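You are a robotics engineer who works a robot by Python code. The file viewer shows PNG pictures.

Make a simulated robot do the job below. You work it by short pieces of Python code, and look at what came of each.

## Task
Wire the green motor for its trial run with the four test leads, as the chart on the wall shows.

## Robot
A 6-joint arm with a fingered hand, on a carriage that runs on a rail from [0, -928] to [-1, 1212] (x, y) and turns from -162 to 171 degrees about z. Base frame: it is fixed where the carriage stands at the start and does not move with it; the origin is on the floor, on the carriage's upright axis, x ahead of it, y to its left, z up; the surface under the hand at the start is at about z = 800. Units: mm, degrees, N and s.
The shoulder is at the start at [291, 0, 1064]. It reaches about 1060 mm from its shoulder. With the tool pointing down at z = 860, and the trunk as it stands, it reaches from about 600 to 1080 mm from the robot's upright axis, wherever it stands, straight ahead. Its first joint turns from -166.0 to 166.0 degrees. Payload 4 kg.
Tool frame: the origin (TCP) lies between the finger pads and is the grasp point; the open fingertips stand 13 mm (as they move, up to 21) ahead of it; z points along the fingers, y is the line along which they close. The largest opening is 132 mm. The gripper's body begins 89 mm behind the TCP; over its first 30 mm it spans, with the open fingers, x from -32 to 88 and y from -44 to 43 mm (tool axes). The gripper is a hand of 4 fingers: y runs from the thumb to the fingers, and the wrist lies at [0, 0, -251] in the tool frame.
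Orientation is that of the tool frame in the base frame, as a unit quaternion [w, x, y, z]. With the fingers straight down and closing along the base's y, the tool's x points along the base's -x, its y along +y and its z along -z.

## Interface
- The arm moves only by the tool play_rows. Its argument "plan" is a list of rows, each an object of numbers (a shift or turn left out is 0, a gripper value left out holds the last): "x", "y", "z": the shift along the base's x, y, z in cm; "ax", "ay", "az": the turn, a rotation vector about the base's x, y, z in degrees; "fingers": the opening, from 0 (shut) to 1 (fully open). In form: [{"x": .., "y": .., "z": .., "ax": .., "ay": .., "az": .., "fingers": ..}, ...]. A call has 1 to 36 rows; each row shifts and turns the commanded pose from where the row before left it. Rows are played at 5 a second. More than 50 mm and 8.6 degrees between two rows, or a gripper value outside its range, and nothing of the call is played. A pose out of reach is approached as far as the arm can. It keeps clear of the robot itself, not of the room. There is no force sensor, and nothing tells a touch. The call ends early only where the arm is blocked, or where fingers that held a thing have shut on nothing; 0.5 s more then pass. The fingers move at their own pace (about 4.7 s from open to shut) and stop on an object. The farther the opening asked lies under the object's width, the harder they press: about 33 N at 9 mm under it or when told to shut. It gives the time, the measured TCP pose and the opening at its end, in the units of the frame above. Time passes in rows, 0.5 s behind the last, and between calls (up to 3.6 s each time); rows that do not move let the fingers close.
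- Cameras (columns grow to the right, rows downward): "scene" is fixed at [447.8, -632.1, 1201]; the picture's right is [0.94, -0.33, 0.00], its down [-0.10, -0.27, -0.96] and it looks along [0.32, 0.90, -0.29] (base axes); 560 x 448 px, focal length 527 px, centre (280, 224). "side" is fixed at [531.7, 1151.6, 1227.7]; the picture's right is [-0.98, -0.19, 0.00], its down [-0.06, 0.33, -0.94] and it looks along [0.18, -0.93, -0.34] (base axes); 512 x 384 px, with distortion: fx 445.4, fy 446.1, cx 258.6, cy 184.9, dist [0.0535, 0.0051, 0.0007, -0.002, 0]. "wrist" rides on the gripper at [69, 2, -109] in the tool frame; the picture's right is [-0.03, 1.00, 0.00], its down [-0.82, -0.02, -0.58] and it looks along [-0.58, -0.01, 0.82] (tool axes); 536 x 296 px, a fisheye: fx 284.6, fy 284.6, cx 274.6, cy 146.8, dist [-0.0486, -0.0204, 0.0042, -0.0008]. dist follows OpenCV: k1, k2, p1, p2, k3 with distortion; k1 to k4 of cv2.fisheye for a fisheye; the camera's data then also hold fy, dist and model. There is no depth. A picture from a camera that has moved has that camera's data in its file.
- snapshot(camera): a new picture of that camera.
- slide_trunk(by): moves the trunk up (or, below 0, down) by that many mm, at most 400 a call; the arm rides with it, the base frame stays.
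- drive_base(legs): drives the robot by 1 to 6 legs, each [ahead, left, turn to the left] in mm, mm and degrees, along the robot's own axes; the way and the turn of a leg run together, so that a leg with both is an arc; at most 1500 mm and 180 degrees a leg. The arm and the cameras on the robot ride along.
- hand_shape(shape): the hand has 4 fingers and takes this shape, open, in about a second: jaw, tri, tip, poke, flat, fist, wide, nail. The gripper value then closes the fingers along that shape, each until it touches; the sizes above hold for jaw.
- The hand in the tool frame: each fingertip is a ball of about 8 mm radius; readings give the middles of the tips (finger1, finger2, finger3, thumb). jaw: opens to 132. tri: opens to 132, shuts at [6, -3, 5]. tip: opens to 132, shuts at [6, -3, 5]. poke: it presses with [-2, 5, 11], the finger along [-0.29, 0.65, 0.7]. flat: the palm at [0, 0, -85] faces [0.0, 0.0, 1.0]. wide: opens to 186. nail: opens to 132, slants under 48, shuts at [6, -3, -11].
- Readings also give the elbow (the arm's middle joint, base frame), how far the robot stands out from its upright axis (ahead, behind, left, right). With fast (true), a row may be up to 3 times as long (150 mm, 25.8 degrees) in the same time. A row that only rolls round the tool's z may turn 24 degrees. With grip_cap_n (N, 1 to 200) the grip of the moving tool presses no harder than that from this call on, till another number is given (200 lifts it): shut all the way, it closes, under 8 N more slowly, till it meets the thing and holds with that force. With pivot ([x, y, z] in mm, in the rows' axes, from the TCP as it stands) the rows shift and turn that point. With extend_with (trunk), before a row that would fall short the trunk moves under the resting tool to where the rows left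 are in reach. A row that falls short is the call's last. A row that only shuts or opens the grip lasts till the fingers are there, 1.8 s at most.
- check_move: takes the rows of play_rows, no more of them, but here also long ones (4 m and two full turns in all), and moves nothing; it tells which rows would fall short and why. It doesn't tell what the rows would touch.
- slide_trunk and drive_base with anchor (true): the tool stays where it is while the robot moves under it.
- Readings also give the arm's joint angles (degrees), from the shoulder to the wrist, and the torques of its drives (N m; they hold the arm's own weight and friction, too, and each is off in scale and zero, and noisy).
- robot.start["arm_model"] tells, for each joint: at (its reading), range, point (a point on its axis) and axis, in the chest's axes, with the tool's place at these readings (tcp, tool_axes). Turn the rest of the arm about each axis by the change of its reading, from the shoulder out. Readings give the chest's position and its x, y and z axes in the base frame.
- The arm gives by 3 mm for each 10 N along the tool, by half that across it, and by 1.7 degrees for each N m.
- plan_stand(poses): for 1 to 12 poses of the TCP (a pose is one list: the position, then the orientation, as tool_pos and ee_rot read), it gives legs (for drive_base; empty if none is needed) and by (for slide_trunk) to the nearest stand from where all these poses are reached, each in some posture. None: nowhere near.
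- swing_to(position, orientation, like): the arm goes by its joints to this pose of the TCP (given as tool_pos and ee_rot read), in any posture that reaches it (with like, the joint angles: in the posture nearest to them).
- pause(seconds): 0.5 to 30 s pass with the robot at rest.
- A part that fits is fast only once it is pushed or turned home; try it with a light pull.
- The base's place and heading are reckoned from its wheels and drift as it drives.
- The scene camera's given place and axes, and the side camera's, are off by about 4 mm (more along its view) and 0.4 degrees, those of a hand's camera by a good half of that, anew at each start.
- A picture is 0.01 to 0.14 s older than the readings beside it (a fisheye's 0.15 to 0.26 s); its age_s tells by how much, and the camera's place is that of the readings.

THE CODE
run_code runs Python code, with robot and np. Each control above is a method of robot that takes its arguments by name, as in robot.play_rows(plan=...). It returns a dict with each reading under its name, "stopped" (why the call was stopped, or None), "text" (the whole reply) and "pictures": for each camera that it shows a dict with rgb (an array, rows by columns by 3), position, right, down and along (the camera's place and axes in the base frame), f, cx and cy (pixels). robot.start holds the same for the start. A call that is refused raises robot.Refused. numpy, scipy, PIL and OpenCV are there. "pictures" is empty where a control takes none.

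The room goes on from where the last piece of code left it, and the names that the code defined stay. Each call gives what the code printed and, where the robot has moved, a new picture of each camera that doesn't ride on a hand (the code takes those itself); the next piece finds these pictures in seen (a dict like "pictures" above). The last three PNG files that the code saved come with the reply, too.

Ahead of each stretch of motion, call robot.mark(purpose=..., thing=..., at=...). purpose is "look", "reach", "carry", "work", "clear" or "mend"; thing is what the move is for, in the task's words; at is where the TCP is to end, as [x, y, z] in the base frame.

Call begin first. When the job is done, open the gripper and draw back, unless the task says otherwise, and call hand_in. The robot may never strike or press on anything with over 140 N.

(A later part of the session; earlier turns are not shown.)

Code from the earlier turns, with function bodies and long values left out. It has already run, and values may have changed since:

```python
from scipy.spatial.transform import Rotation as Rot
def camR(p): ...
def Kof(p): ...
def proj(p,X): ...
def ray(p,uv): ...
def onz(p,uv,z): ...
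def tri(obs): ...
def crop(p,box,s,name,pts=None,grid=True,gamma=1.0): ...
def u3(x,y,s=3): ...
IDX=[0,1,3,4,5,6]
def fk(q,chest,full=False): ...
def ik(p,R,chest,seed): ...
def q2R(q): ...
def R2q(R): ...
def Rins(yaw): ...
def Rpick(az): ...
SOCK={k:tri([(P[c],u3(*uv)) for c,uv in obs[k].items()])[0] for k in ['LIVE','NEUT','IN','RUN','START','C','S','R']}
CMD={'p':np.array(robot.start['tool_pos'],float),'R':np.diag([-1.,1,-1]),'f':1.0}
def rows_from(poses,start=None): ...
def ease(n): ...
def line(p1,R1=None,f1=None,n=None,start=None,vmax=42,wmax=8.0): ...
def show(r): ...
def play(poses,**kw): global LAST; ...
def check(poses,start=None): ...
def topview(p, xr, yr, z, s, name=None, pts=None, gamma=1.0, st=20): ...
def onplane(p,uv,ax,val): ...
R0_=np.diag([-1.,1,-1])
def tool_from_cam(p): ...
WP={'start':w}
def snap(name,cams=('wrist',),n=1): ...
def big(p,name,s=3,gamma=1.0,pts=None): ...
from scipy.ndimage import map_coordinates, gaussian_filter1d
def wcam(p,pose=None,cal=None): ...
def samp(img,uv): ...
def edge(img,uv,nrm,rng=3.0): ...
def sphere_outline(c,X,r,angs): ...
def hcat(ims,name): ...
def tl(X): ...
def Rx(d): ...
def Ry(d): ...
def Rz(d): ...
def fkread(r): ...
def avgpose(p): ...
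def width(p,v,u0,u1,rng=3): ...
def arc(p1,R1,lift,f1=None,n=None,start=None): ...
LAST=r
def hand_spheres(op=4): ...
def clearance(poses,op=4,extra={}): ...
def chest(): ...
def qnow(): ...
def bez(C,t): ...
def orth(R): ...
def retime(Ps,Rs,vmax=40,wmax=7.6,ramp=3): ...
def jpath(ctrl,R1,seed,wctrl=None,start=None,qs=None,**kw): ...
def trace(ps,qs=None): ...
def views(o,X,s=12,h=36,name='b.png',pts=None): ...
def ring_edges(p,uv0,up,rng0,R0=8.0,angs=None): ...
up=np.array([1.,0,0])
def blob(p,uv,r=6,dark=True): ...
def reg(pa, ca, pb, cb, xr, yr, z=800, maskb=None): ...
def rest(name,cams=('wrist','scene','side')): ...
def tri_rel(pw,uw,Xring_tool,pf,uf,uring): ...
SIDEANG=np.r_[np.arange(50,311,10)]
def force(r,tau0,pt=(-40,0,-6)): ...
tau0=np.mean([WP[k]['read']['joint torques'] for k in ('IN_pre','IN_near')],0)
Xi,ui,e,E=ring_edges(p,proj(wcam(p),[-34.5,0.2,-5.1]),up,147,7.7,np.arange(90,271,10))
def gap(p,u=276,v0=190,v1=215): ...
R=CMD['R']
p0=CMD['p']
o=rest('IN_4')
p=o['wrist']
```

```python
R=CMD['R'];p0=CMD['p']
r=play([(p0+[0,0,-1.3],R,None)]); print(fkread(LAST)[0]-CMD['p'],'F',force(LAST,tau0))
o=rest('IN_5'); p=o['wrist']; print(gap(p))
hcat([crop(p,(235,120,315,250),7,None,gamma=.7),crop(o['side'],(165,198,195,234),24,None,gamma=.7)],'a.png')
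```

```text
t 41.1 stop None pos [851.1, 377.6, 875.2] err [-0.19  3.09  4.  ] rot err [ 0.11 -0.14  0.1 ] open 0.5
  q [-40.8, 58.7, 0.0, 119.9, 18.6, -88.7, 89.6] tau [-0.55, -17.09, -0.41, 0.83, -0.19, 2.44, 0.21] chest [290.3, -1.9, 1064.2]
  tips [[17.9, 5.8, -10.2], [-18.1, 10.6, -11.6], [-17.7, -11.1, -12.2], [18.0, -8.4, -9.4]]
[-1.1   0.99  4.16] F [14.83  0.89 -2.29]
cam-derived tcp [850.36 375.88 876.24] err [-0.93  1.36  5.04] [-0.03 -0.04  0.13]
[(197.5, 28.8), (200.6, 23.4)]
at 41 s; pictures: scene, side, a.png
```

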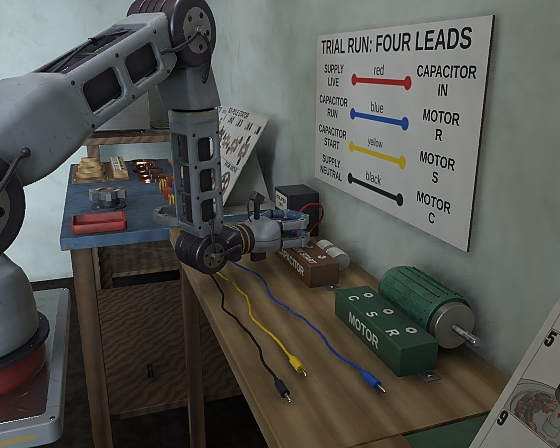

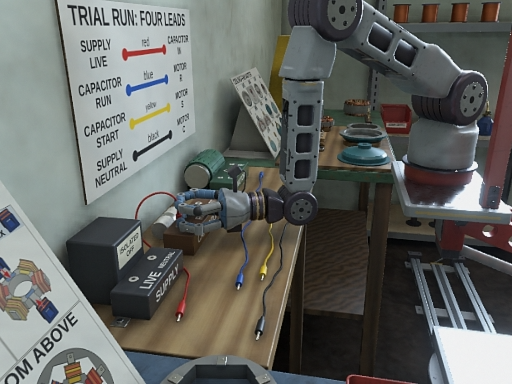

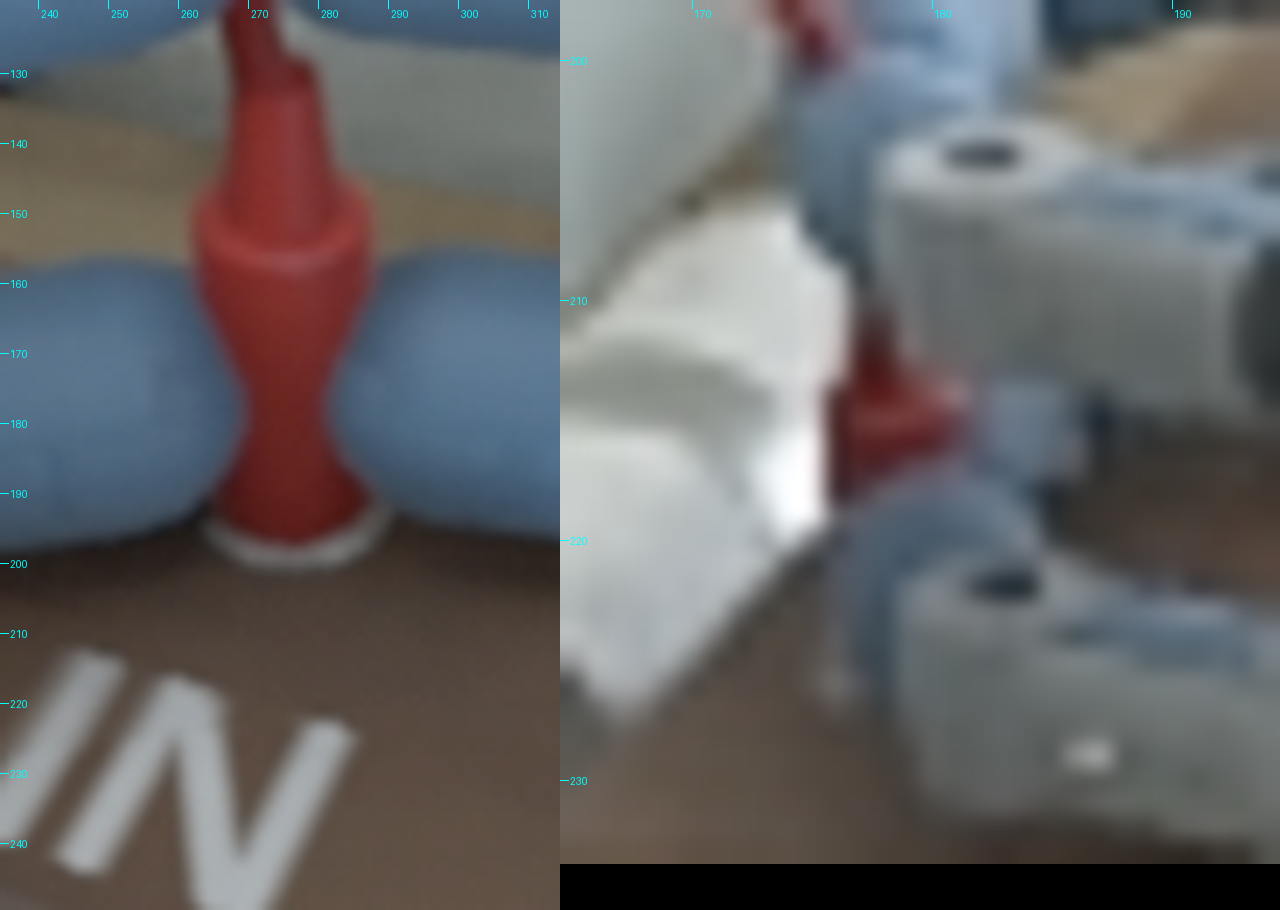

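```python
R=CMD['R'];p0=CMD['p']
r=play([(p0+[0,0,d]+R@np.array([0,0,-0.3]),R,None) for d in (3,5.2)]); print(fkread(LAST)[0]-CMD['p'],'F',force(LAST,tau0))
o=rest('IN_6'); p=o['wrist']; print(gap(p))
hcat([crop(p,(235,120,315,250),7,None,gamma=.7),crop(o['side'],(165,198,195,234),24,None,gamma=.7)],'a.png')
big(p,'b.png')
```

```text
t 41.8 stop None pos [851.0, 377.4, 875.4] err [-0.01  3.   -1.  ] rot err [-0.02  0.08  0.19] open 0.5
  q [-40.7, 58.4, 0.0, 120.1, 18.5, -88.5, 89.5] tau [1.17, -24.89, 0.04, -0.46, 0.37, -0.36, 0.11] chest [290.7, -1.6, 1064.0]
  tips [[17.9, 5.8, -10.2], [-18.1, 10.6, -11.6], [-17.7, -11.1, -12.2], [18.0, -8.4, -9.4]]
[-0.18  0.62  0.39] F [ 2.68 -1.83  1.43]
cam-derived tcp [849.74 374.19 875.37] err [-1.27 -0.21 -1.03] [-0.15  0.12  0.16]
[(196.9, 32.0), (200.6, 26.8)]
at 42 s; pictures: scene, side, a.png, b.png
```

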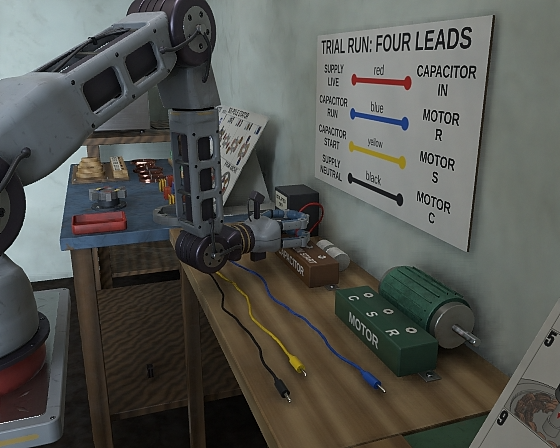

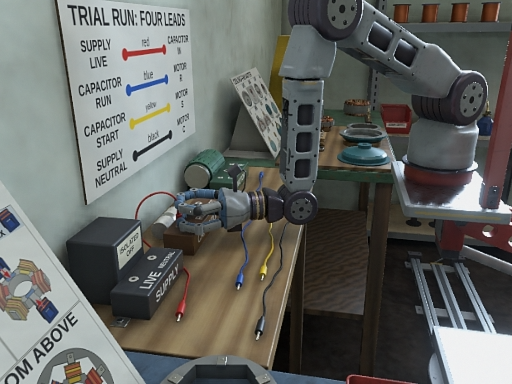

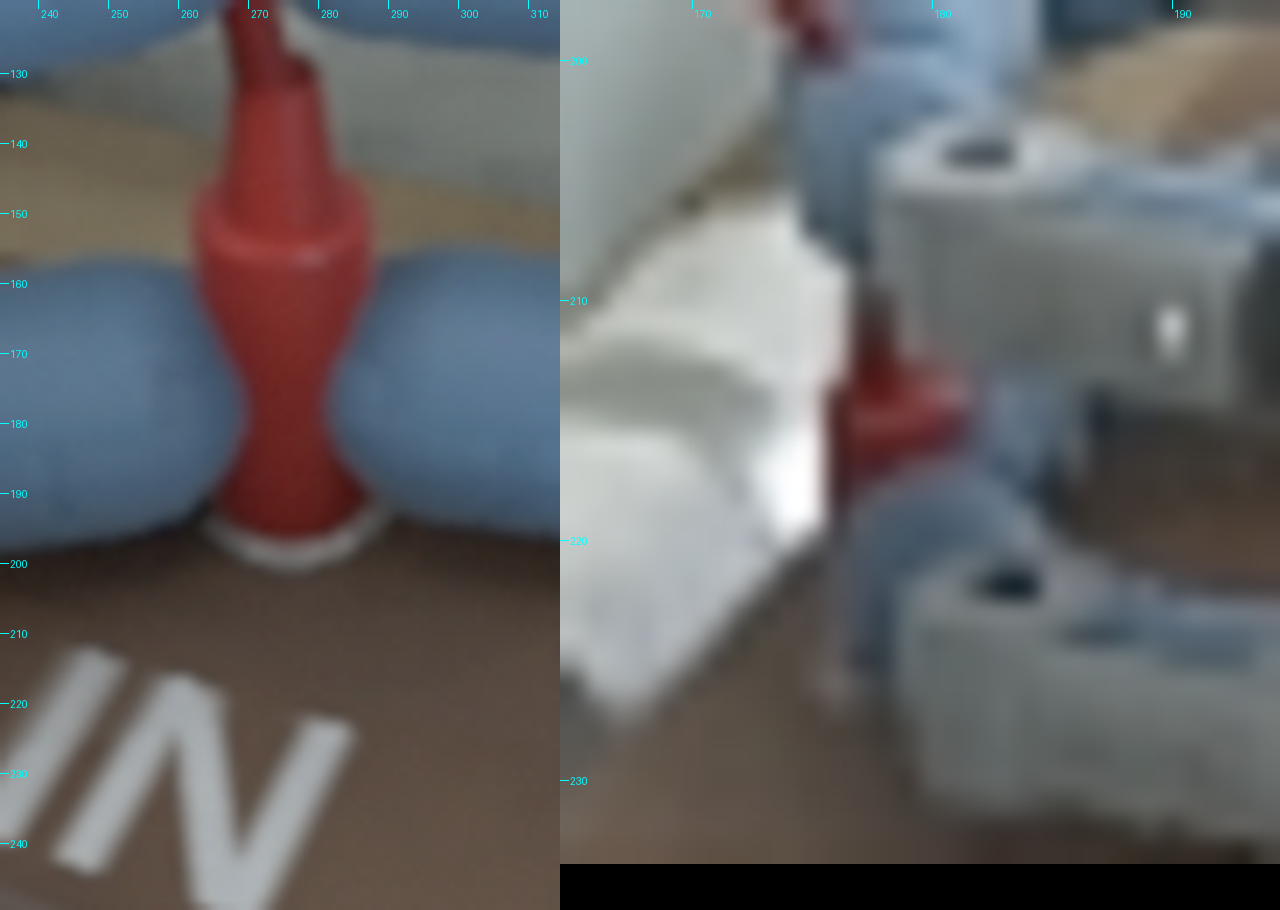

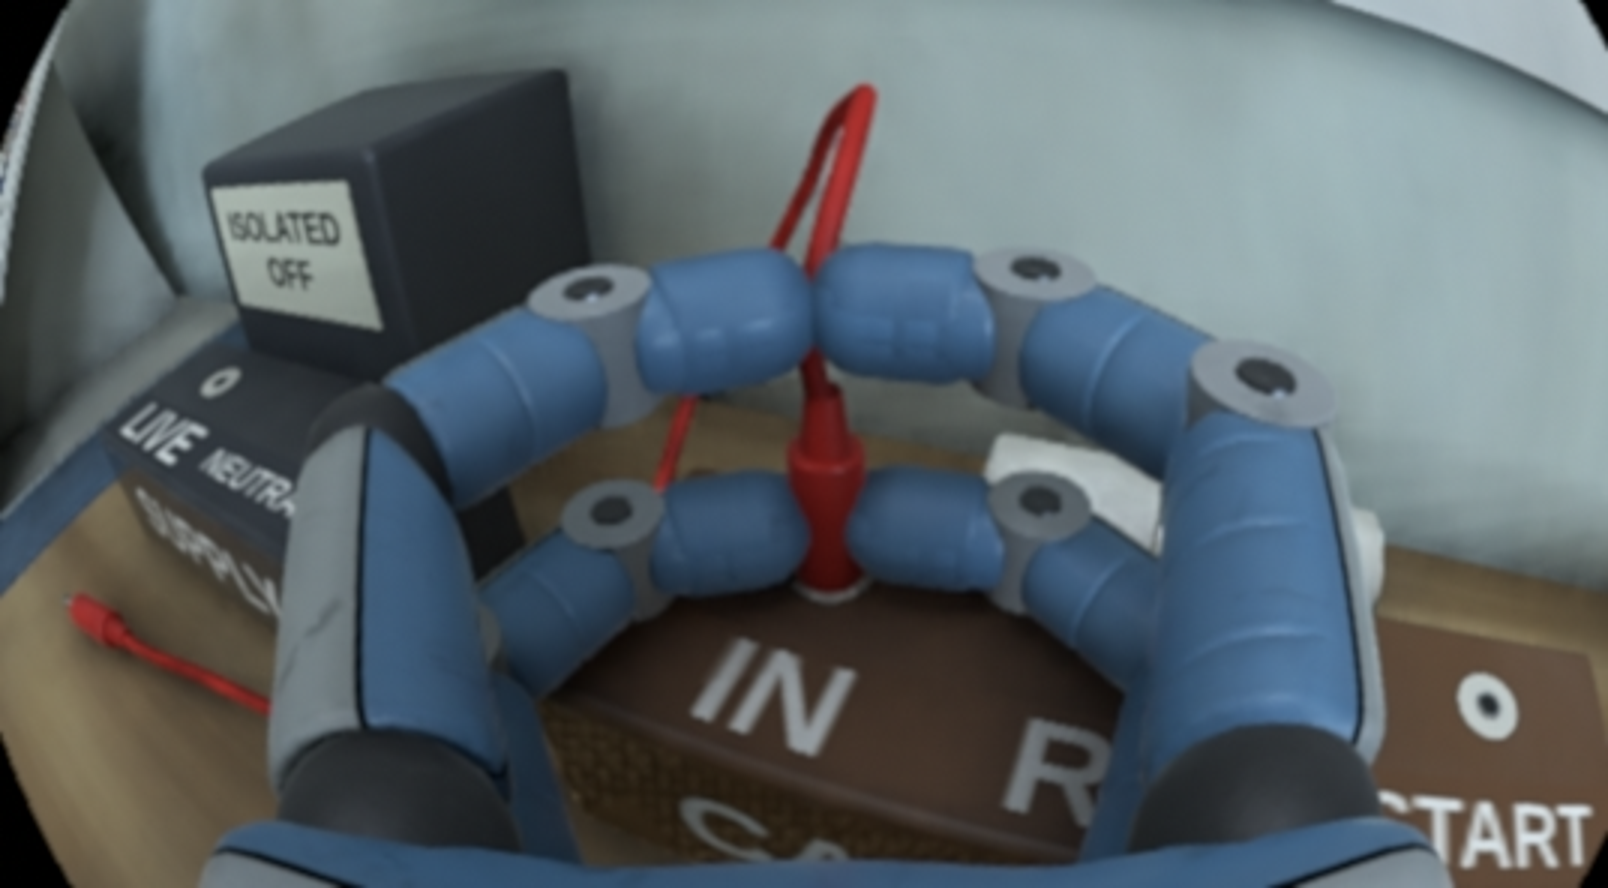

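```python
def reread():
    global LAST
    LAST=robot.pause(seconds=0.5); return LAST
r=reread(); show(r); print('F',force(LAST,tau0))
o=rest('IN_6'); p=o['wrist']; print(gap(p))
c=wcam(p,avgpose(p))
for n,u in [('relief',(135,645)),('rear',(115,630)),('front',(80,606)),('tip',(64,598)),('cord',(200,675)),('cord',(268,706))]: print(n,onz(c,u3(*u),805.6 if n!='cord' else 802))
crop(o['side'],(130,230,230,335),10,'a.png',gamma=.8)
topview(p,(680,860),(440,660),805,5,'b.png',gamma=.8)
```

```text
t 42.3 stop None pos [851.0, 377.4, 875.4] err [-0.01  3.   -1.  ] rot err [-0.03  0.16  0.17] open 0.5
  q [-40.7, 58.4, 0.0, 120.1, 18.6, -88.5, 89.5] tau [0.4, -25.29, 0.07, -1.12, 0.26, -0.54, 0.1] chest [290.7, -1.7, 1064.0]
  tips [[17.9, 5.8, -10.2], [-18.1, 10.6, -11.6], [-17.7, -11.1, -12.2], [18.0, -8.4, -9.4]]
F [ 2.04 -1.13  0.91]
cam-derived tcp [849.79 374.15 875.41] err [-1.22 -0.25 -0.99] [-0.14  0.11  0.13]
[(197.2, 29.0), (200.3, 24.1)]
relief [769.7  555.39 805.6 ]
rear [767.77 570.25 805.6 ]
front [762.85 599.14 805.6 ]
tip [759.32 612.64 805.6 ]
cord [778.85 525.83 802.  ]
cord [785.19 496.09 802.  ]
at 42 s; pictures: scene, side, a.png, b.png
```

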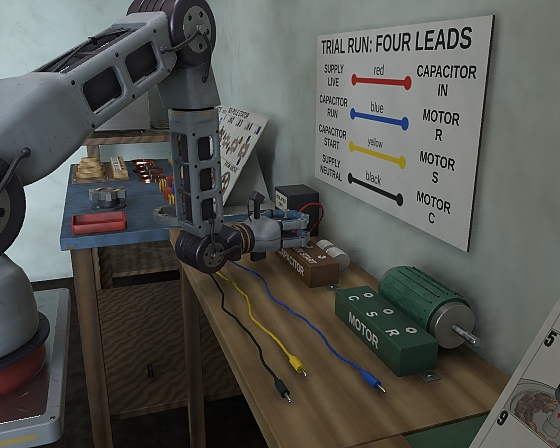

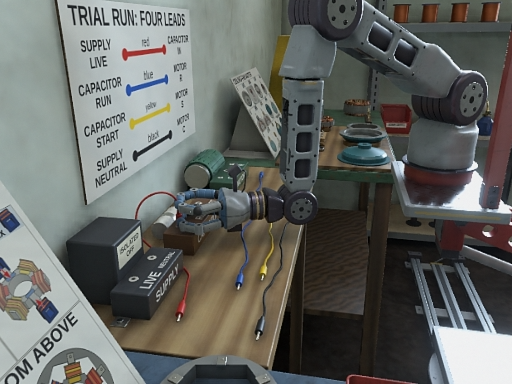

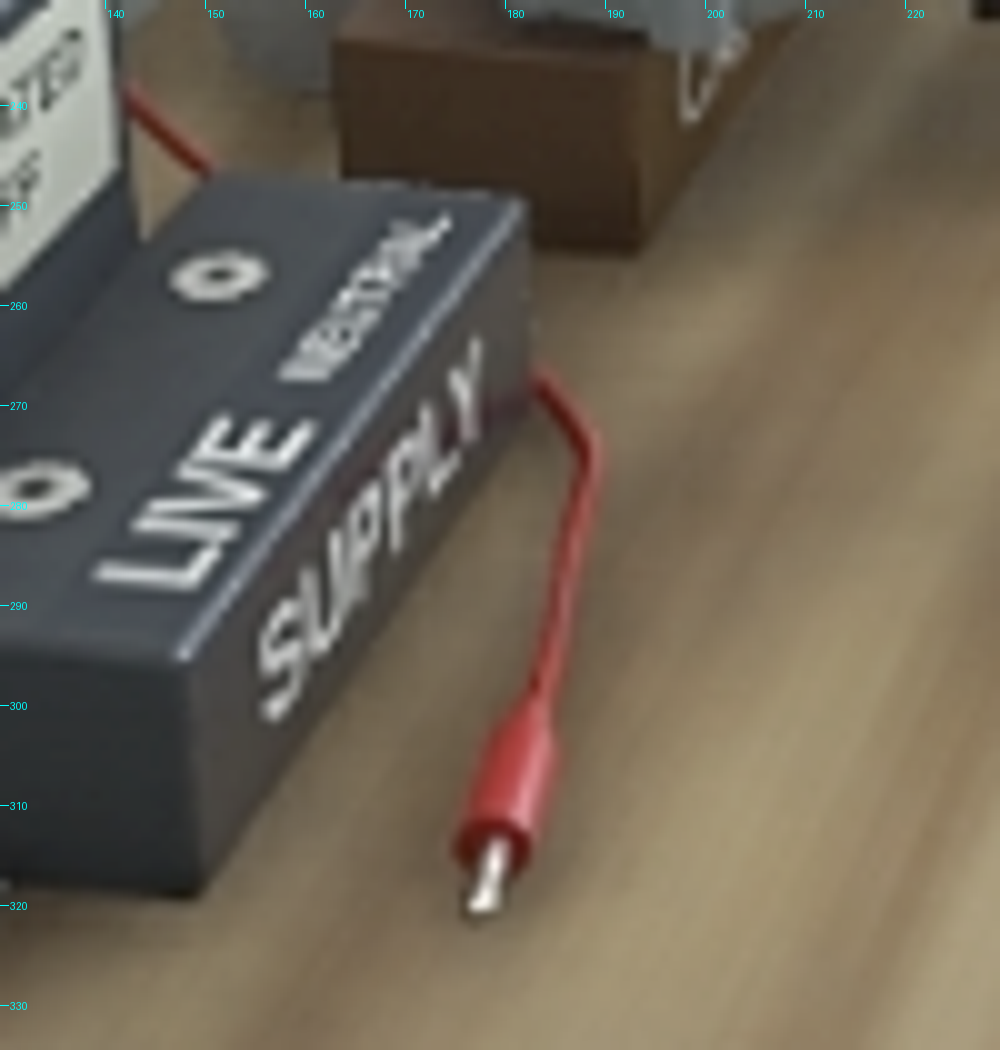

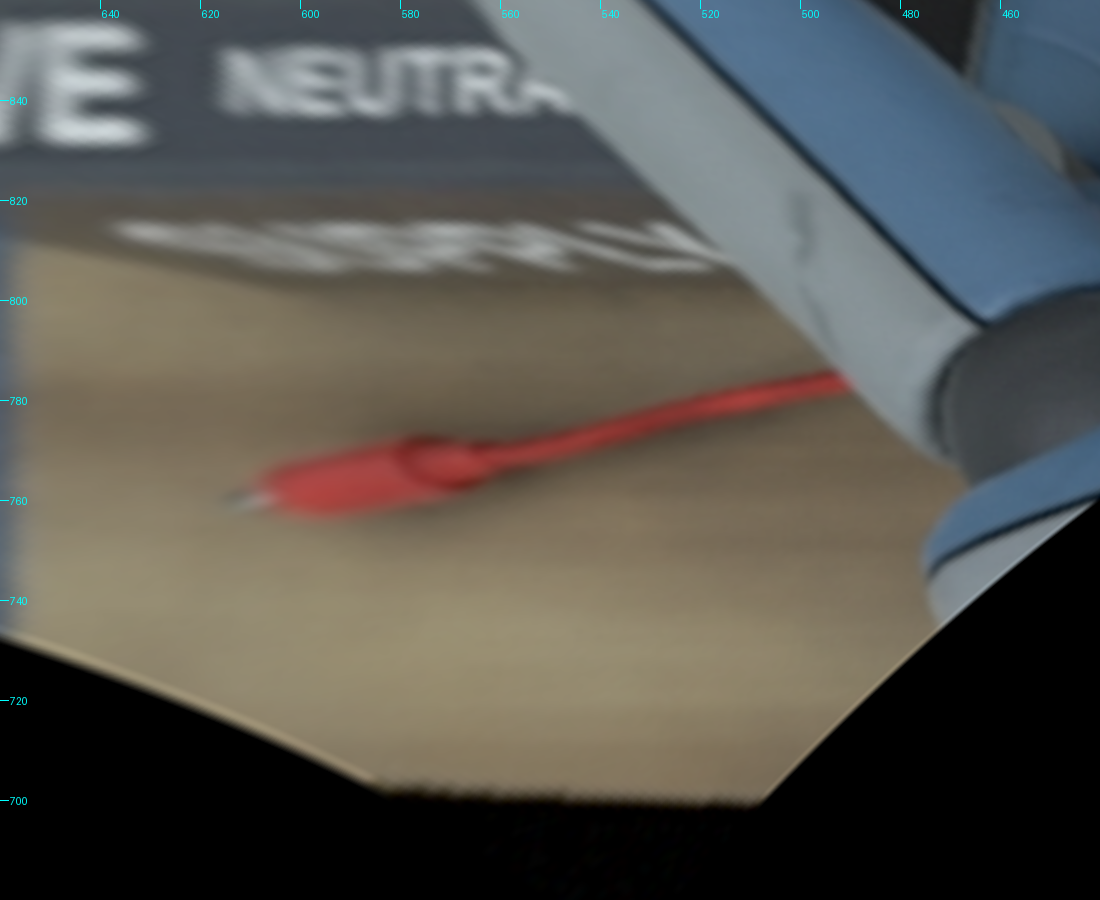

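```python
R=CMD['R'];p0=CMD['p']
r=play([(p0+[0,0,1.7],R,None)]); o=rest('IN_7'); p=o['wrist']; reread(); print('F',force(LAST,tau0),gap(p))
hcat([crop(p,(235,120,315,250),7,None,gamma=.7),crop(o['side'],(165,198,195,234),24,None,gamma=.7)],'a.png')
def plugbox(k,h=62): s=SOCK[k]; return ([s[0]-7,s[1]-7,845],[s[0]+7,s[1]+7,845+h])
p0=CMD['p'];tgt=np.array([768,570,868.])
ps=jpath([p0-R[:,2]*90+[0,0,40],[750,480,990],tgt+[0,0,70],tgt],R0_,[-50,58,60,0,62,-40],wctrl=[[0,0,0],[.9,.75,.5]]); print(len(ps),clearance(ps,22,{'IN':plugbox('IN')})); trace(ps); check(ps)
```

```text
t 42.7 stop None pos [851.0, 377.4, 875.5] err [-0.01  3.   -2.6 ] rot err [-0.03  0.16  0.17] open 0.5
  q [-40.7, 58.4, 0.0, 120.1, 18.6, -88.4, 89.5] tau [-0.34, -27.05, 0.0, -1.95, 0.29, -0.96, 0.01] chest [290.7, -1.7, 1064.0]
  tips [[17.9, 5.8, -10.2], [-18.1, 10.6, -11.6], [-17.7, -11.1, -12.2], [18.0, -8.4, -9.4]]
cam-derived tcp [849.74 374.2  875.51] err [-1.28 -0.2  -2.59] [-0.16  0.16  0.12]
F [ 0.57 -0.88  1.33] [(197.2, 29.6), (200.3, 24.5)]
q [-40.74  58.27 120.15  18.74 -88.51  89.5 ] -> [-50.14  59.93  55.04  -0.01  65.03 -39.86] 0.0
qmin [-50.14  31.05  55.04  -0.01 -88.51 -39.86] qmax [-40.74  59.93 131.13  18.74  65.03  89.5 ]
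28 {'table': (24.9, 0), 'sup': (26.1, 27), 'cap': (5.3, 0), 'tall': (56.0, 22), 'cyl': (18.0, 0), 'IN': (1.8, 0)}
[846. 373. 881.] [-41.  57. 121.  19. -88.  89.] 0.0 z [ 0.93  0.38 -0.01] x [0.01 0.01 1.  ]
[830. 370. 890.] [-42.  55. 125.  19. -87.  89.] 0.0 z [ 0.92  0.39 -0.05] x [0.03 0.04 1.  ]
[809. 375. 904.] [-43.  49. 129.  18. -81.  85.] 0.0 z [ 0.9   0.42 -0.12] x [0.08 0.12 0.99]
[795. 387. 917.] [-44.  44. 131.  17. -73.  80.] 0.0 z [ 0.87  0.45 -0.21] x [0.12 0.22 0.97]
[785. 401. 926.] [-45.  40. 131.  15. -65.  75.] 0.0 z [ 0.83  0.48 -0.28] x [0.13 0.32 0.94]
[779. 415. 933.] [-45.  37. 130.  14. -57.  70.] 0.0 z [ 0.79  0.5  -0.35] x [0.13 0.42 0.9 ]
[774. 429. 938.] [-46.  34. 128.  13. -49.  65.] 0.0 z [ 0.75  0.52 -0.42] x [0.12 0.52 0.85]
[771. 442. 941.] [-46.  33. 126.  12. -41.  59.] 0.0 z [ 0.7   0.53 -0.48] x [0.09 0.61 0.79]
[768. 455. 943.] [-46.  32. 124.  11. -33.  54.] 0.0 z [ 0.66  0.53 -0.53] x [0.04 0.68 0.73]
[766. 466. 944.] [-46.  31. 121.  10. -26.  49.] 0.0 z [ 0.61  0.53 -0.59] x [-0.01  0.75  0.66]
[765. 477. 945.] [-46.  31. 118.   9. -19.  44.] 0.0 z [ 0.57  0.52 -0.64] x [-0.07  0.8   0.59]
[764. 488. 944.] [-47.  31. 115.   8. -13.  39.] 0.0 z [ 0.52  0.51 -0.69] x [-0.14  0.84  0.52]
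[764. 498. 942.] [-47.  32. 111.   7.  -6.  34.] 0.0 z [ 0.48  0.49 -0.73] x [-0.21  0.87  0.45]
[764. 507. 940.] [-47.  33. 108.  23.   0.  13.] 0.0 z [ 0.43  0.47 -0.77] x [-0.29  0.88  0.37]
[764. 516. 938.] [-47.  34. 104.   6.   6.  24.] 0.0 z [ 0.39  0.44 -0.81] x [-0.37  0.88  0.3 ]
[764. 524. 935.] [-48.  36. 100.   5.  12.  19.] 0.0 z [ 0.35  0.41 -0.84] x [-0.45  0.86  0.23]
[764. 531. 931.] [-48.  37.  96.   5.  18.  14.] 0.0 z [ 0.31  0.38 -0.87] x [-0.53  0.83  0.17]
[764. 538. 927.] [-48.  39.  92.   4.  24.   9.] 0.0 z [ 0.27  0.34 -0.9 ] x [-0.61  0.79  0.12]
[765. 544. 922.] [-48.  41.  87.   3.  29.   3.] 0.0 z [ 0.23  0.3  -0.92] x [-0.68  0.73  0.07]
[765. 550. 916.] [-49.  43.  83.   3.  35.  -2.] 0.0 z [ 0.19  0.26 -0.95] x [-0.75  0.66  0.03]
[766. 555. 911.] [-49.  46.  79.   2.  40.  -7.] 0.0 z [ 0.16  0.22 -0.96] x [-0.82  0.58 -0.  ]
[766. 560. 904.] [-49.  48.  74.   2.  45. -13.] 0.0 z [ 0.13  0.18 -0.98] x [-0.87  0.48 -0.03]
[767. 564. 897.] [-50.  51.  70.   1.  50. -19.] 0.0 z [ 0.1   0.14 -0.99] x [-0.92  0.39 -0.04]
[767. 567. 889.] [-50.  53.  66.   1.  54. -24.] 0.0 z [ 0.07  0.1  -0.99] x [-0.96  0.28 -0.04]
[768. 569. 881.] [-50.  56.  61.   0.  59. -30.] 0.0 z [ 0.04  0.06 -1.  ] x [-0.98  0.17 -0.03]
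[768. 570. 874.] [-50.  58.  58.   0.  62. -36.] 0.0 z [ 0.02  0.02 -1.  ] x [-1.    0.08 -0.02]
[768. 570. 870.] [-50.  59.  56.   0.  64. -39.] 0.0 z [ 0.    0.01 -1.  ] x [-1.    0.02 -0.  ]
[768. 570. 868.] [-50.  60.  55.  -0.  65. -40.] 0.0 z [ 0.  0. -1.] x [-1.  0. -0.]
every row is in reach
fingertips at the last pose, as now bent (base frame): [[750.0, 578.0, 877.0], [786.0, 582.0, 878.0], [786.0, 561.0, 879.0], [750.0, 564.0, 877.0]]
at 43 s; pictures: scene, side, a.png
```

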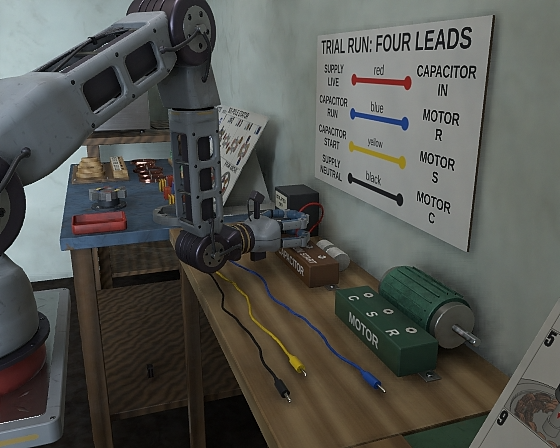

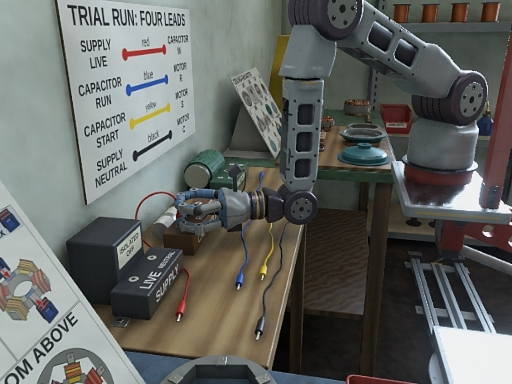

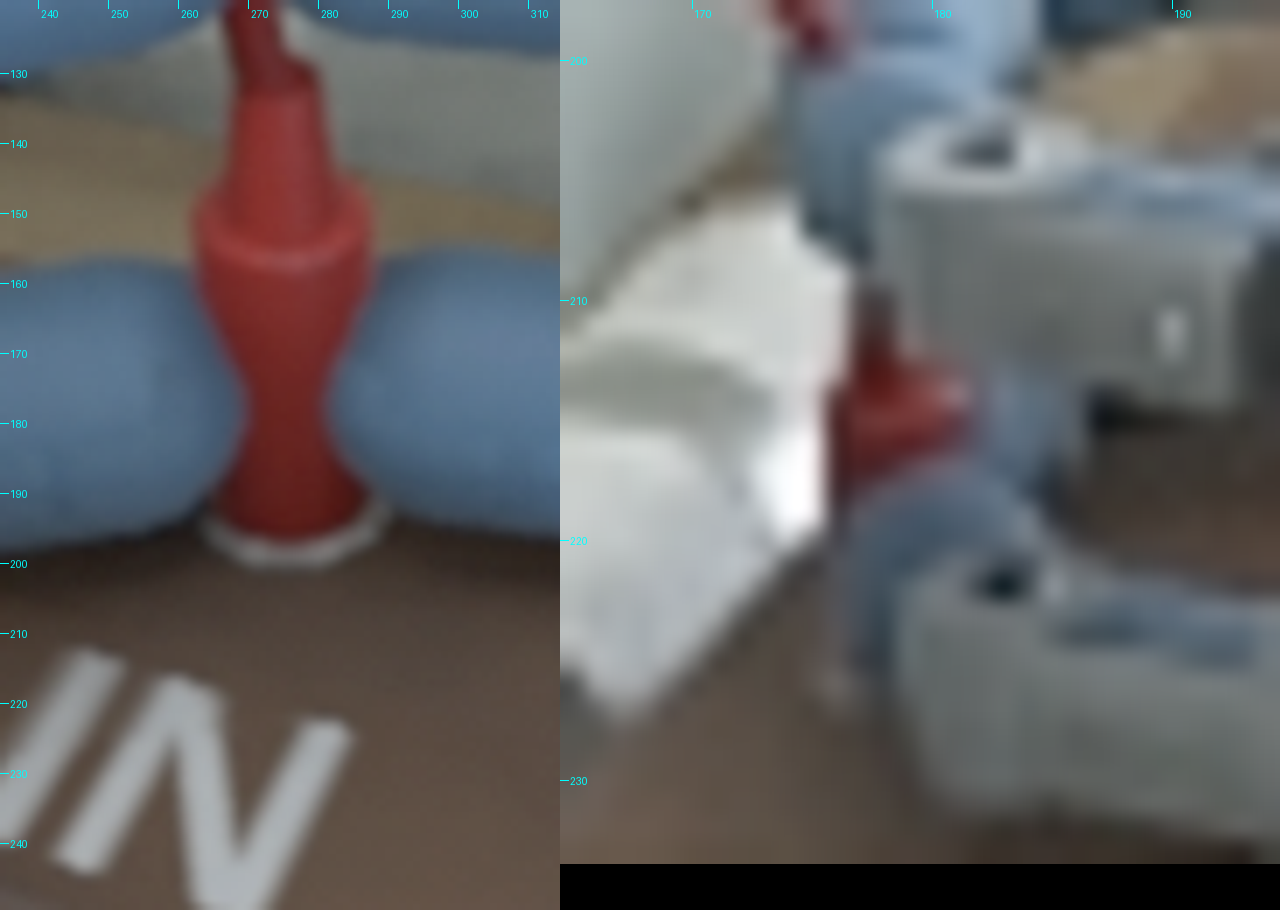

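```python
R=CMD['R'];p0=CMD['p']
r=play([(p0+[0,0,1.5],R,None)]); o=rest('IN_8'); p=o['wrist']; reread(); print('F',force(LAST,tau0),gap(p),LAST['joint torques'])
```

```text
t 43.5 stop None pos [851.0, 377.4, 875.7] err [-0.01  3.   -3.9 ] rot err [-0.11  0.14  0.25] open 0.5
  q [-40.7, 58.3, 0.0, 120.2, 18.6, -88.4, 89.5] tau [-0.48, -28.66, -0.16, -2.98, 0.08, -1.62, 0.1] chest [290.8, -1.7, 1064.0]
  tips [[17.9, 5.8, -10.2], [-18.1, 10.6, -11.6], [-17.7, -11.1, -12.2], [18.0, -8.4, -9.4]]
cam-derived tcp [849.77 374.15 875.68] err [-1.24 -0.25 -3.92] [-0.22  0.2   0.13]
F [-3.66 -0.27 -0.37] [(197.6, 28.8), (200.6, 22.6)] [0.07, -29.4, -0.28, -3.33, 0.0, -1.99, 0.06]
at 44 s; pictures: scene, side
```

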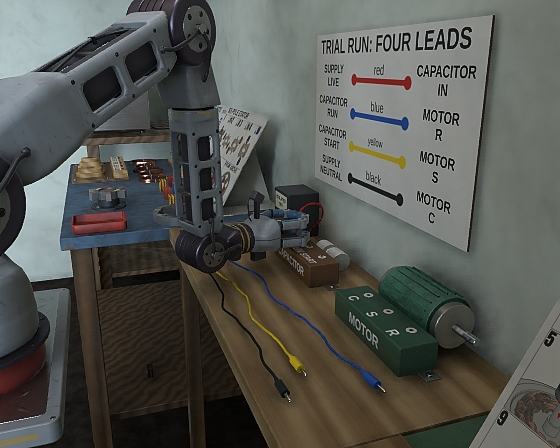

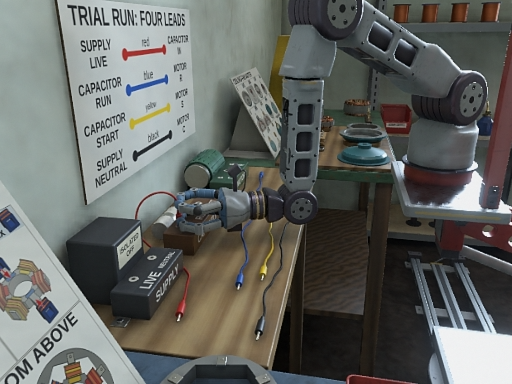

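```python
R=CMD['R'];p0=CMD['p']+[0,0,-2];tgt=np.array([767,570,868.])
robot.mark(purpose='clear',thing='red plug in CAPACITOR IN',at=(p0-R[:,2]*40).tolist())
r=play([(p0,R,22/132),(p0,R,22/132)])
ps=jpath([p0-R[:,2]*100+[0,0,35],[750,480,985],tgt+[0,0,70],tgt],R0_,[-50,58,60,0,62,-40],wctrl=[[0,0,0],[.9,.75,.5]])
robot.mark(purpose='reach',thing='red lead, plug for SUPPLY LIVE',at=[767,570,799])
r=play(ps); print(fkread(LAST)[0]-CMD['p'])
o=rest('redA_pre'); p=o['wrist']; big(p,'a.png')
topview(wcam(p,avgpose(p)),(660,860),(460,660),803,5,'b.png',gamma=.8)
views(o,SOCK['IN'],name='c.png')
```

```text
t 44.9 stop None pos [852.1, 377.3, 877.4] err [ 1.09  2.9  -0.2 ] rot err [-0.08 -0.02  0.25] open 19.2
  q [-40.7, 58.4, 0.0, 120.1, 18.6, -88.5, 89.5] tau [-0.18, -26.46, -0.24, -2.47, -0.05, -1.14, 0.15] chest [290.7, -1.7, 1064.0]
  tips [[18.0, 19.1, -11.1], [-17.8, 18.8, -11.8], [-18.2, -18.7, -11.1], [17.8, -19.6, -10.8]]
q [-40.74  58.34 120.12  18.74 -88.55  89.51] -> [-50.2   59.81  55.28  -0.01  64.9  -39.8 ] 0.0
qmin [-50.2   31.17  55.28  -0.01 -88.55 -39.8 ] qmax [-40.74  59.81 131.65  18.74  64.9   89.51]
t 51.0 stop None pos [768.8, 573.0, 866.8] err [ 1.8  3.  -1.2] rot err [ 0.11 -0.34 -0.  ] open 22.0
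  q [-50.3, 59.8, 0.0, 55.5, -0.2, 64.6, -39.6] tau [-1.0, -33.8, 0.39, -7.9, 0.01, -0.05, 0.15] chest [290.8, -1.7, 1064.0]
  tips [[18.0, 19.1, -11.1], [-17.8, 18.8, -11.8], [-17.4, -18.7, -9.4], [17.7, -19.1, -11.1]]
[-0.32  0.26 -1.23]
cam-derived tcp [767.87 570.6  868.26] err [0.87 0.6  0.26] [-0.04 -0.3   0.06]
at 51 s; pictures: scene, side, a.png, b.png, c.png
```

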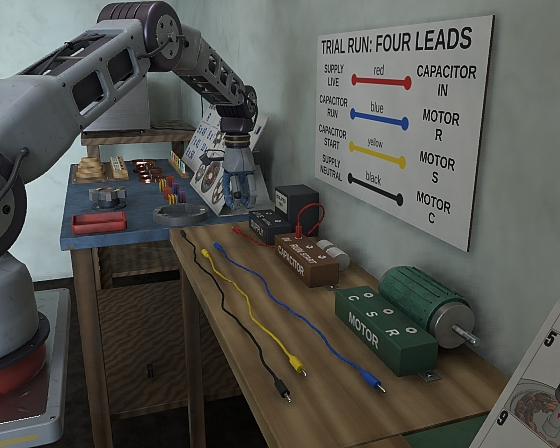

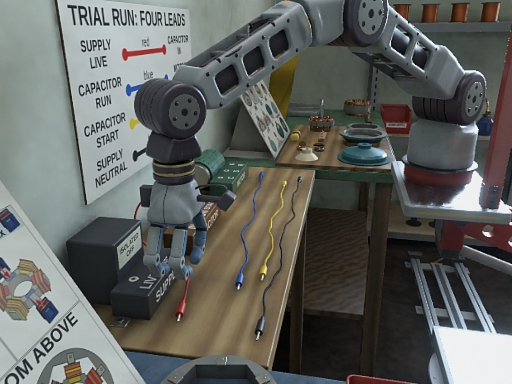

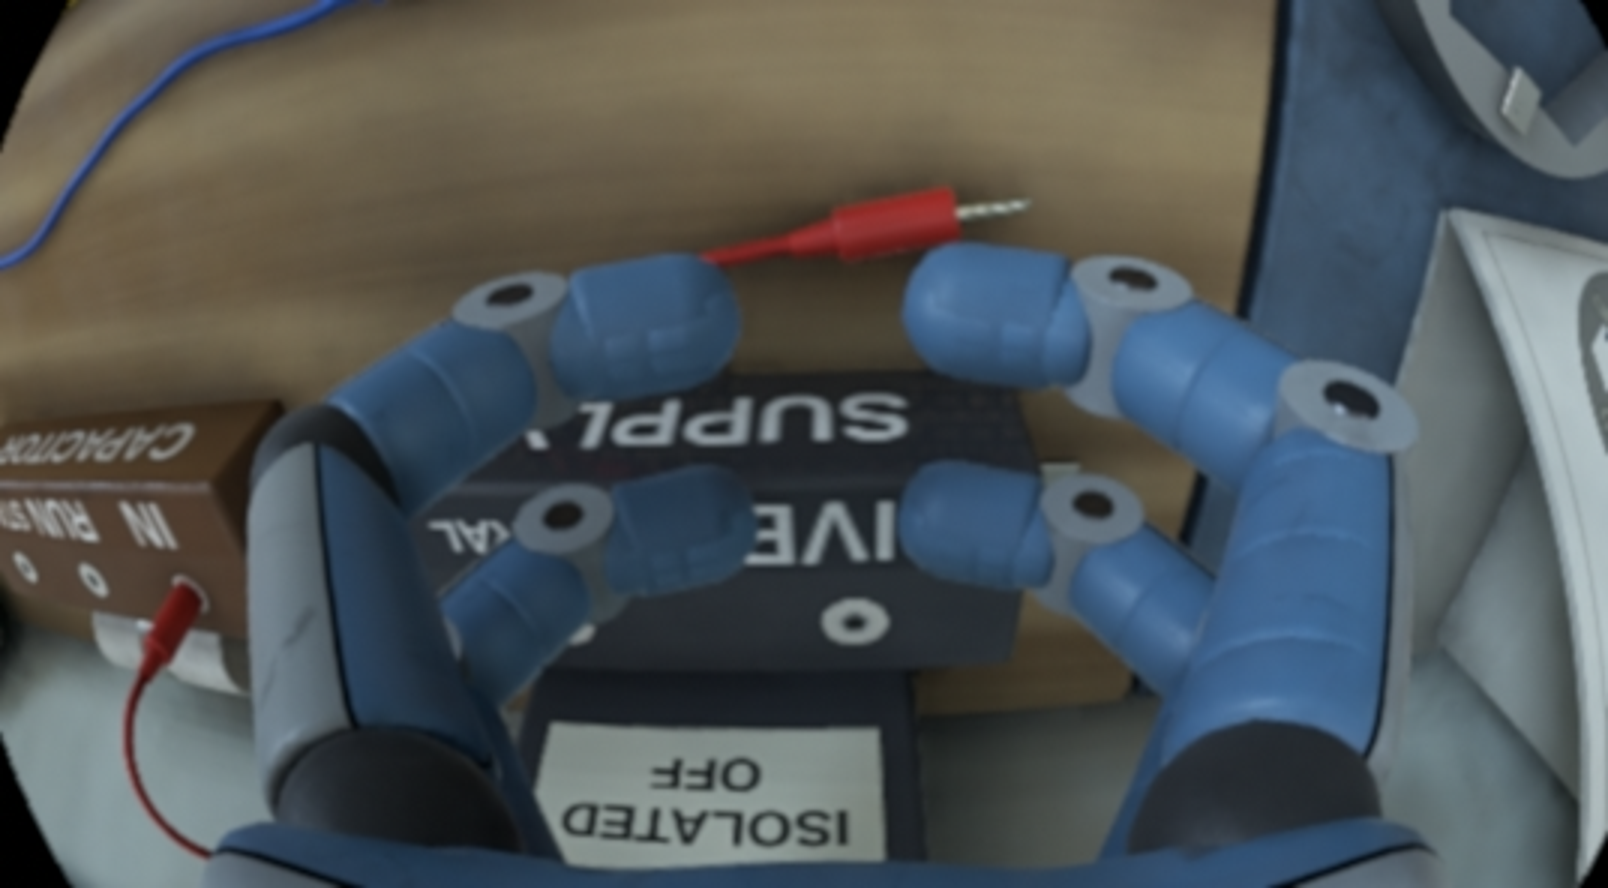

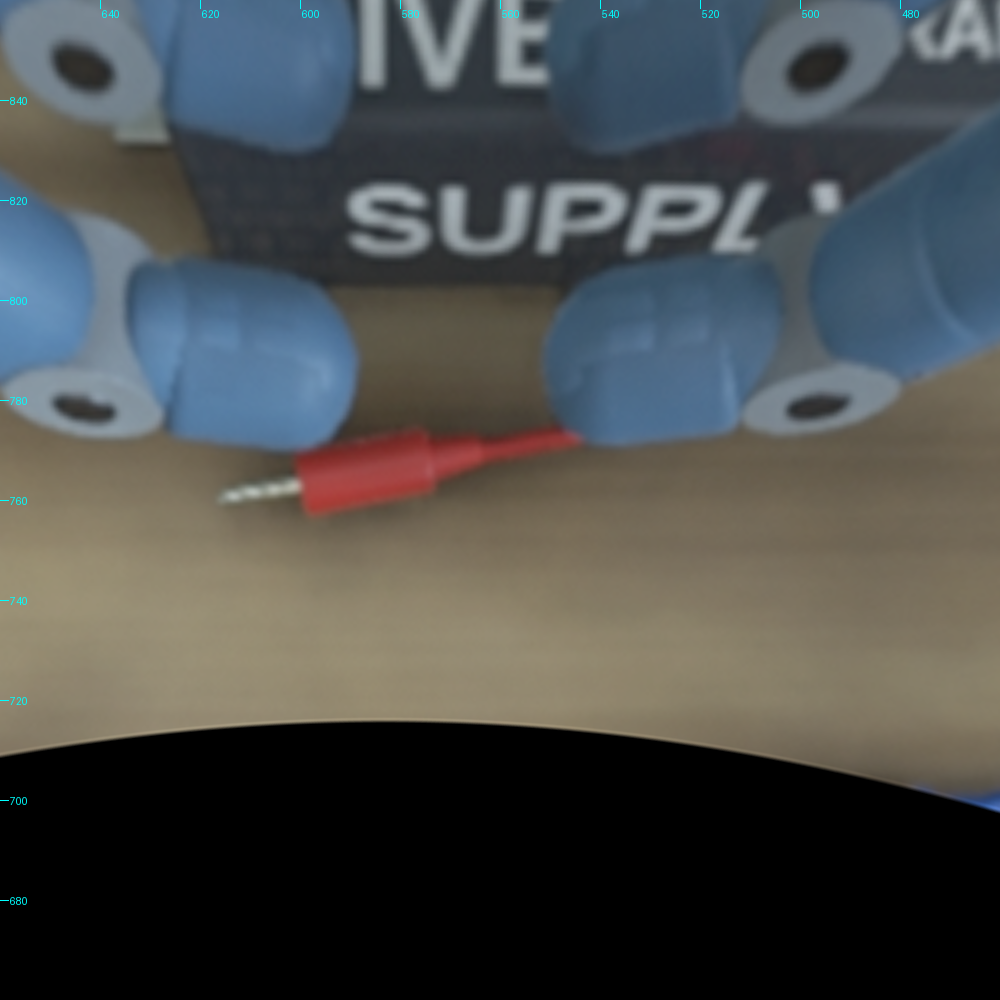

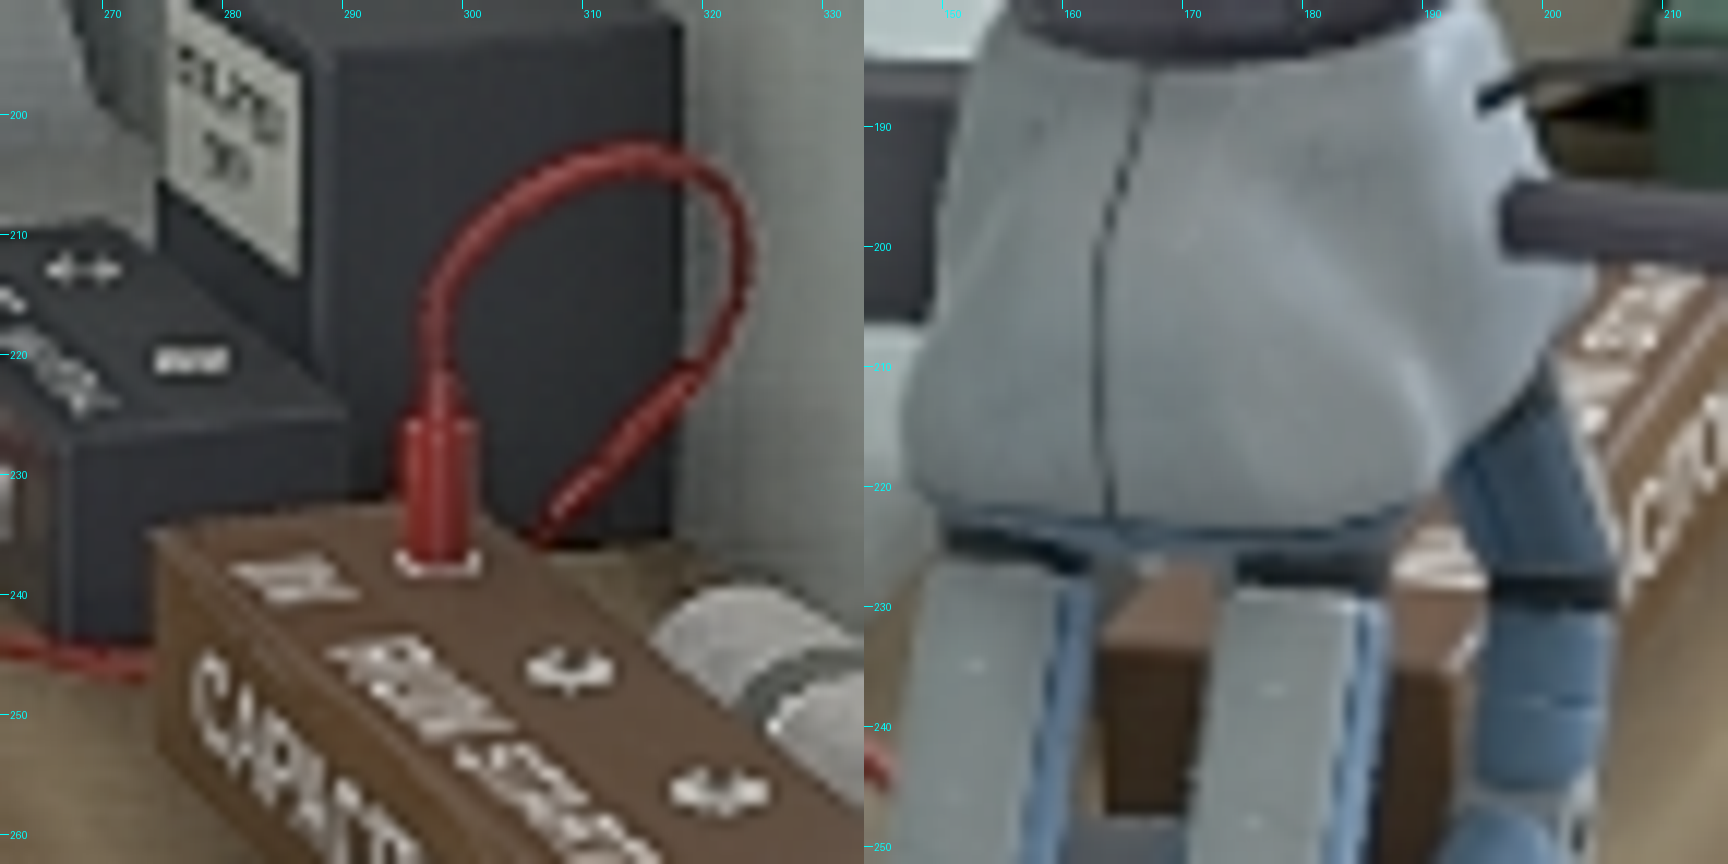

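```python
def spline(pts,Rs=None,n=81,start=None,**kw):
    # rounded polyline through the given corners; orientation blends between the given ones
    p0,Ra=(CMD['p'],CMD['R']) if start is None else start[:2]
    from scipy.interpolate import BSpline
    C=np.array([p0]+[np.array(x,float) for x in pts]); k=min(2,len(C)-1)
    kn=np.r_[np.zeros(k),np.linspace(0,1,len(C)-k+1),np.ones(k)]; t=np.linspace(0,1,n)
    V=np.zeros((len(C),3)) if Rs is None else np.array([np.zeros(3)]+[Rot.from_matrix(R@Ra.T).as_rotvec() for R in Rs])
    return retime(list(BSpline(kn,C,k)(t)),[Rot.from_rotvec(v).as_matrix()@Ra for v in BSpline(kn,V,k)(t)],**kw)
a1=line([769,569,799.6],R0_,None,n=7)
a2=line([713,569,799.6],R0_,None,n=8,start=a1[-1])
R=Rpick(108); tgt=np.array([719,578,842.])-R@np.array([-18,0,0])
a3=spline([[715,569,825],tgt+[0,0,2],tgt],[R0_,Rpick(60),R],start=a2[-1],vmax=15)
print(len(a3),clearance(a1+a2,22),clearance(a3,22))
r=play(a1)
robot.mark(purpose='work',thing='red lead, plug slid clear of the supply box',at=a2[-1][0].tolist())
r=play(a2); o=snap('redA_rake'); big(o['wrist'],'a.png',2)
robot.mark(purpose='reach',thing='red lead, plug for SUPPLY LIVE',at=[tgt[0],tgt[1],797])
r=play(a3)
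o=rest('redA_pre2'); p=o['wrist']; big(p,'b.png')
topview(wcam(p,avgpose(p)),(620,820),(460,660),803,5,'c.png',gamma=.8)
```

```text
19 {'table': (1.6, 6), 'sup': (-1.0, 6), 'tall': (45.0, 6)} {'table': (3.9, 0), 'sup': (21.5, 18)}
t 52.8 stop None pos [769.1, 570.0, 797.8] err [ 0.1  1.  -1.8] rot err [ 0.11 -0.34 -0.11] open 22.0
  q [-50.2, 64.7, 0.0, 56.3, -0.2, 58.8, -39.6] tau [-0.55, -34.26, -0.22, -7.77, -0.01, -0.1, 0.24] chest [290.8, -1.7, 1064.0]
  tips [[18.0, 19.1, -11.1], [-17.8, 18.8, -11.8], [-17.4, -18.7, -9.4], [17.7, -19.1, -11.1]]
t 54.9 stop None pos [712.7, 570.8, 798.9] err [-0.3  1.8 -0.7] rot err [ 0.11 -0.34 -0.11] open 22.0
  q [-53.6, 59.4, 0.0, 67.8, -0.3, 52.6, -36.1] tau [-0.61, -33.27, -0.38, -7.06, 0.16, -0.03, 0.19] chest [290.7, -1.7, 1064.0]
  tips [[18.0, 19.1, -11.1], [-17.8, 18.8, -11.8], [-17.4, -18.7, -9.4], [17.7, -19.1, -11.1]]
cam-derived tcp [712.17 569.16 799.33] err [-0.83  0.16 -0.27] [ 0.02 -0.35 -0.07]
t 59.0 stop None pos [725.1, 563.2, 841.0] err [ 0.54  2.32 -1.  ] rot err [ 0.16  0.03 -0.02] open 22.0
  q [-52.4, 56.2, 0.0, 67.3, 0.1, 56.5, -145.7] tau [-0.6, -32.66, -0.62, -8.13, -0.05, 0.13, 0.25] chest [290.7, -1.7, 1064.0]
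  tips [[18.0, 19.1, -11.1], [-17.8, 18.8, -11.8], [-17.4, -18.7, -9.4], [17.7, -19.1, -11.1]]
cam-derived tcp [724.19 561.58 842.42] err [-0.37  0.7   0.42] [0.08 0.07 0.04]
at 59 s; pictures: scene, side, a.png, b.png, c.png
```

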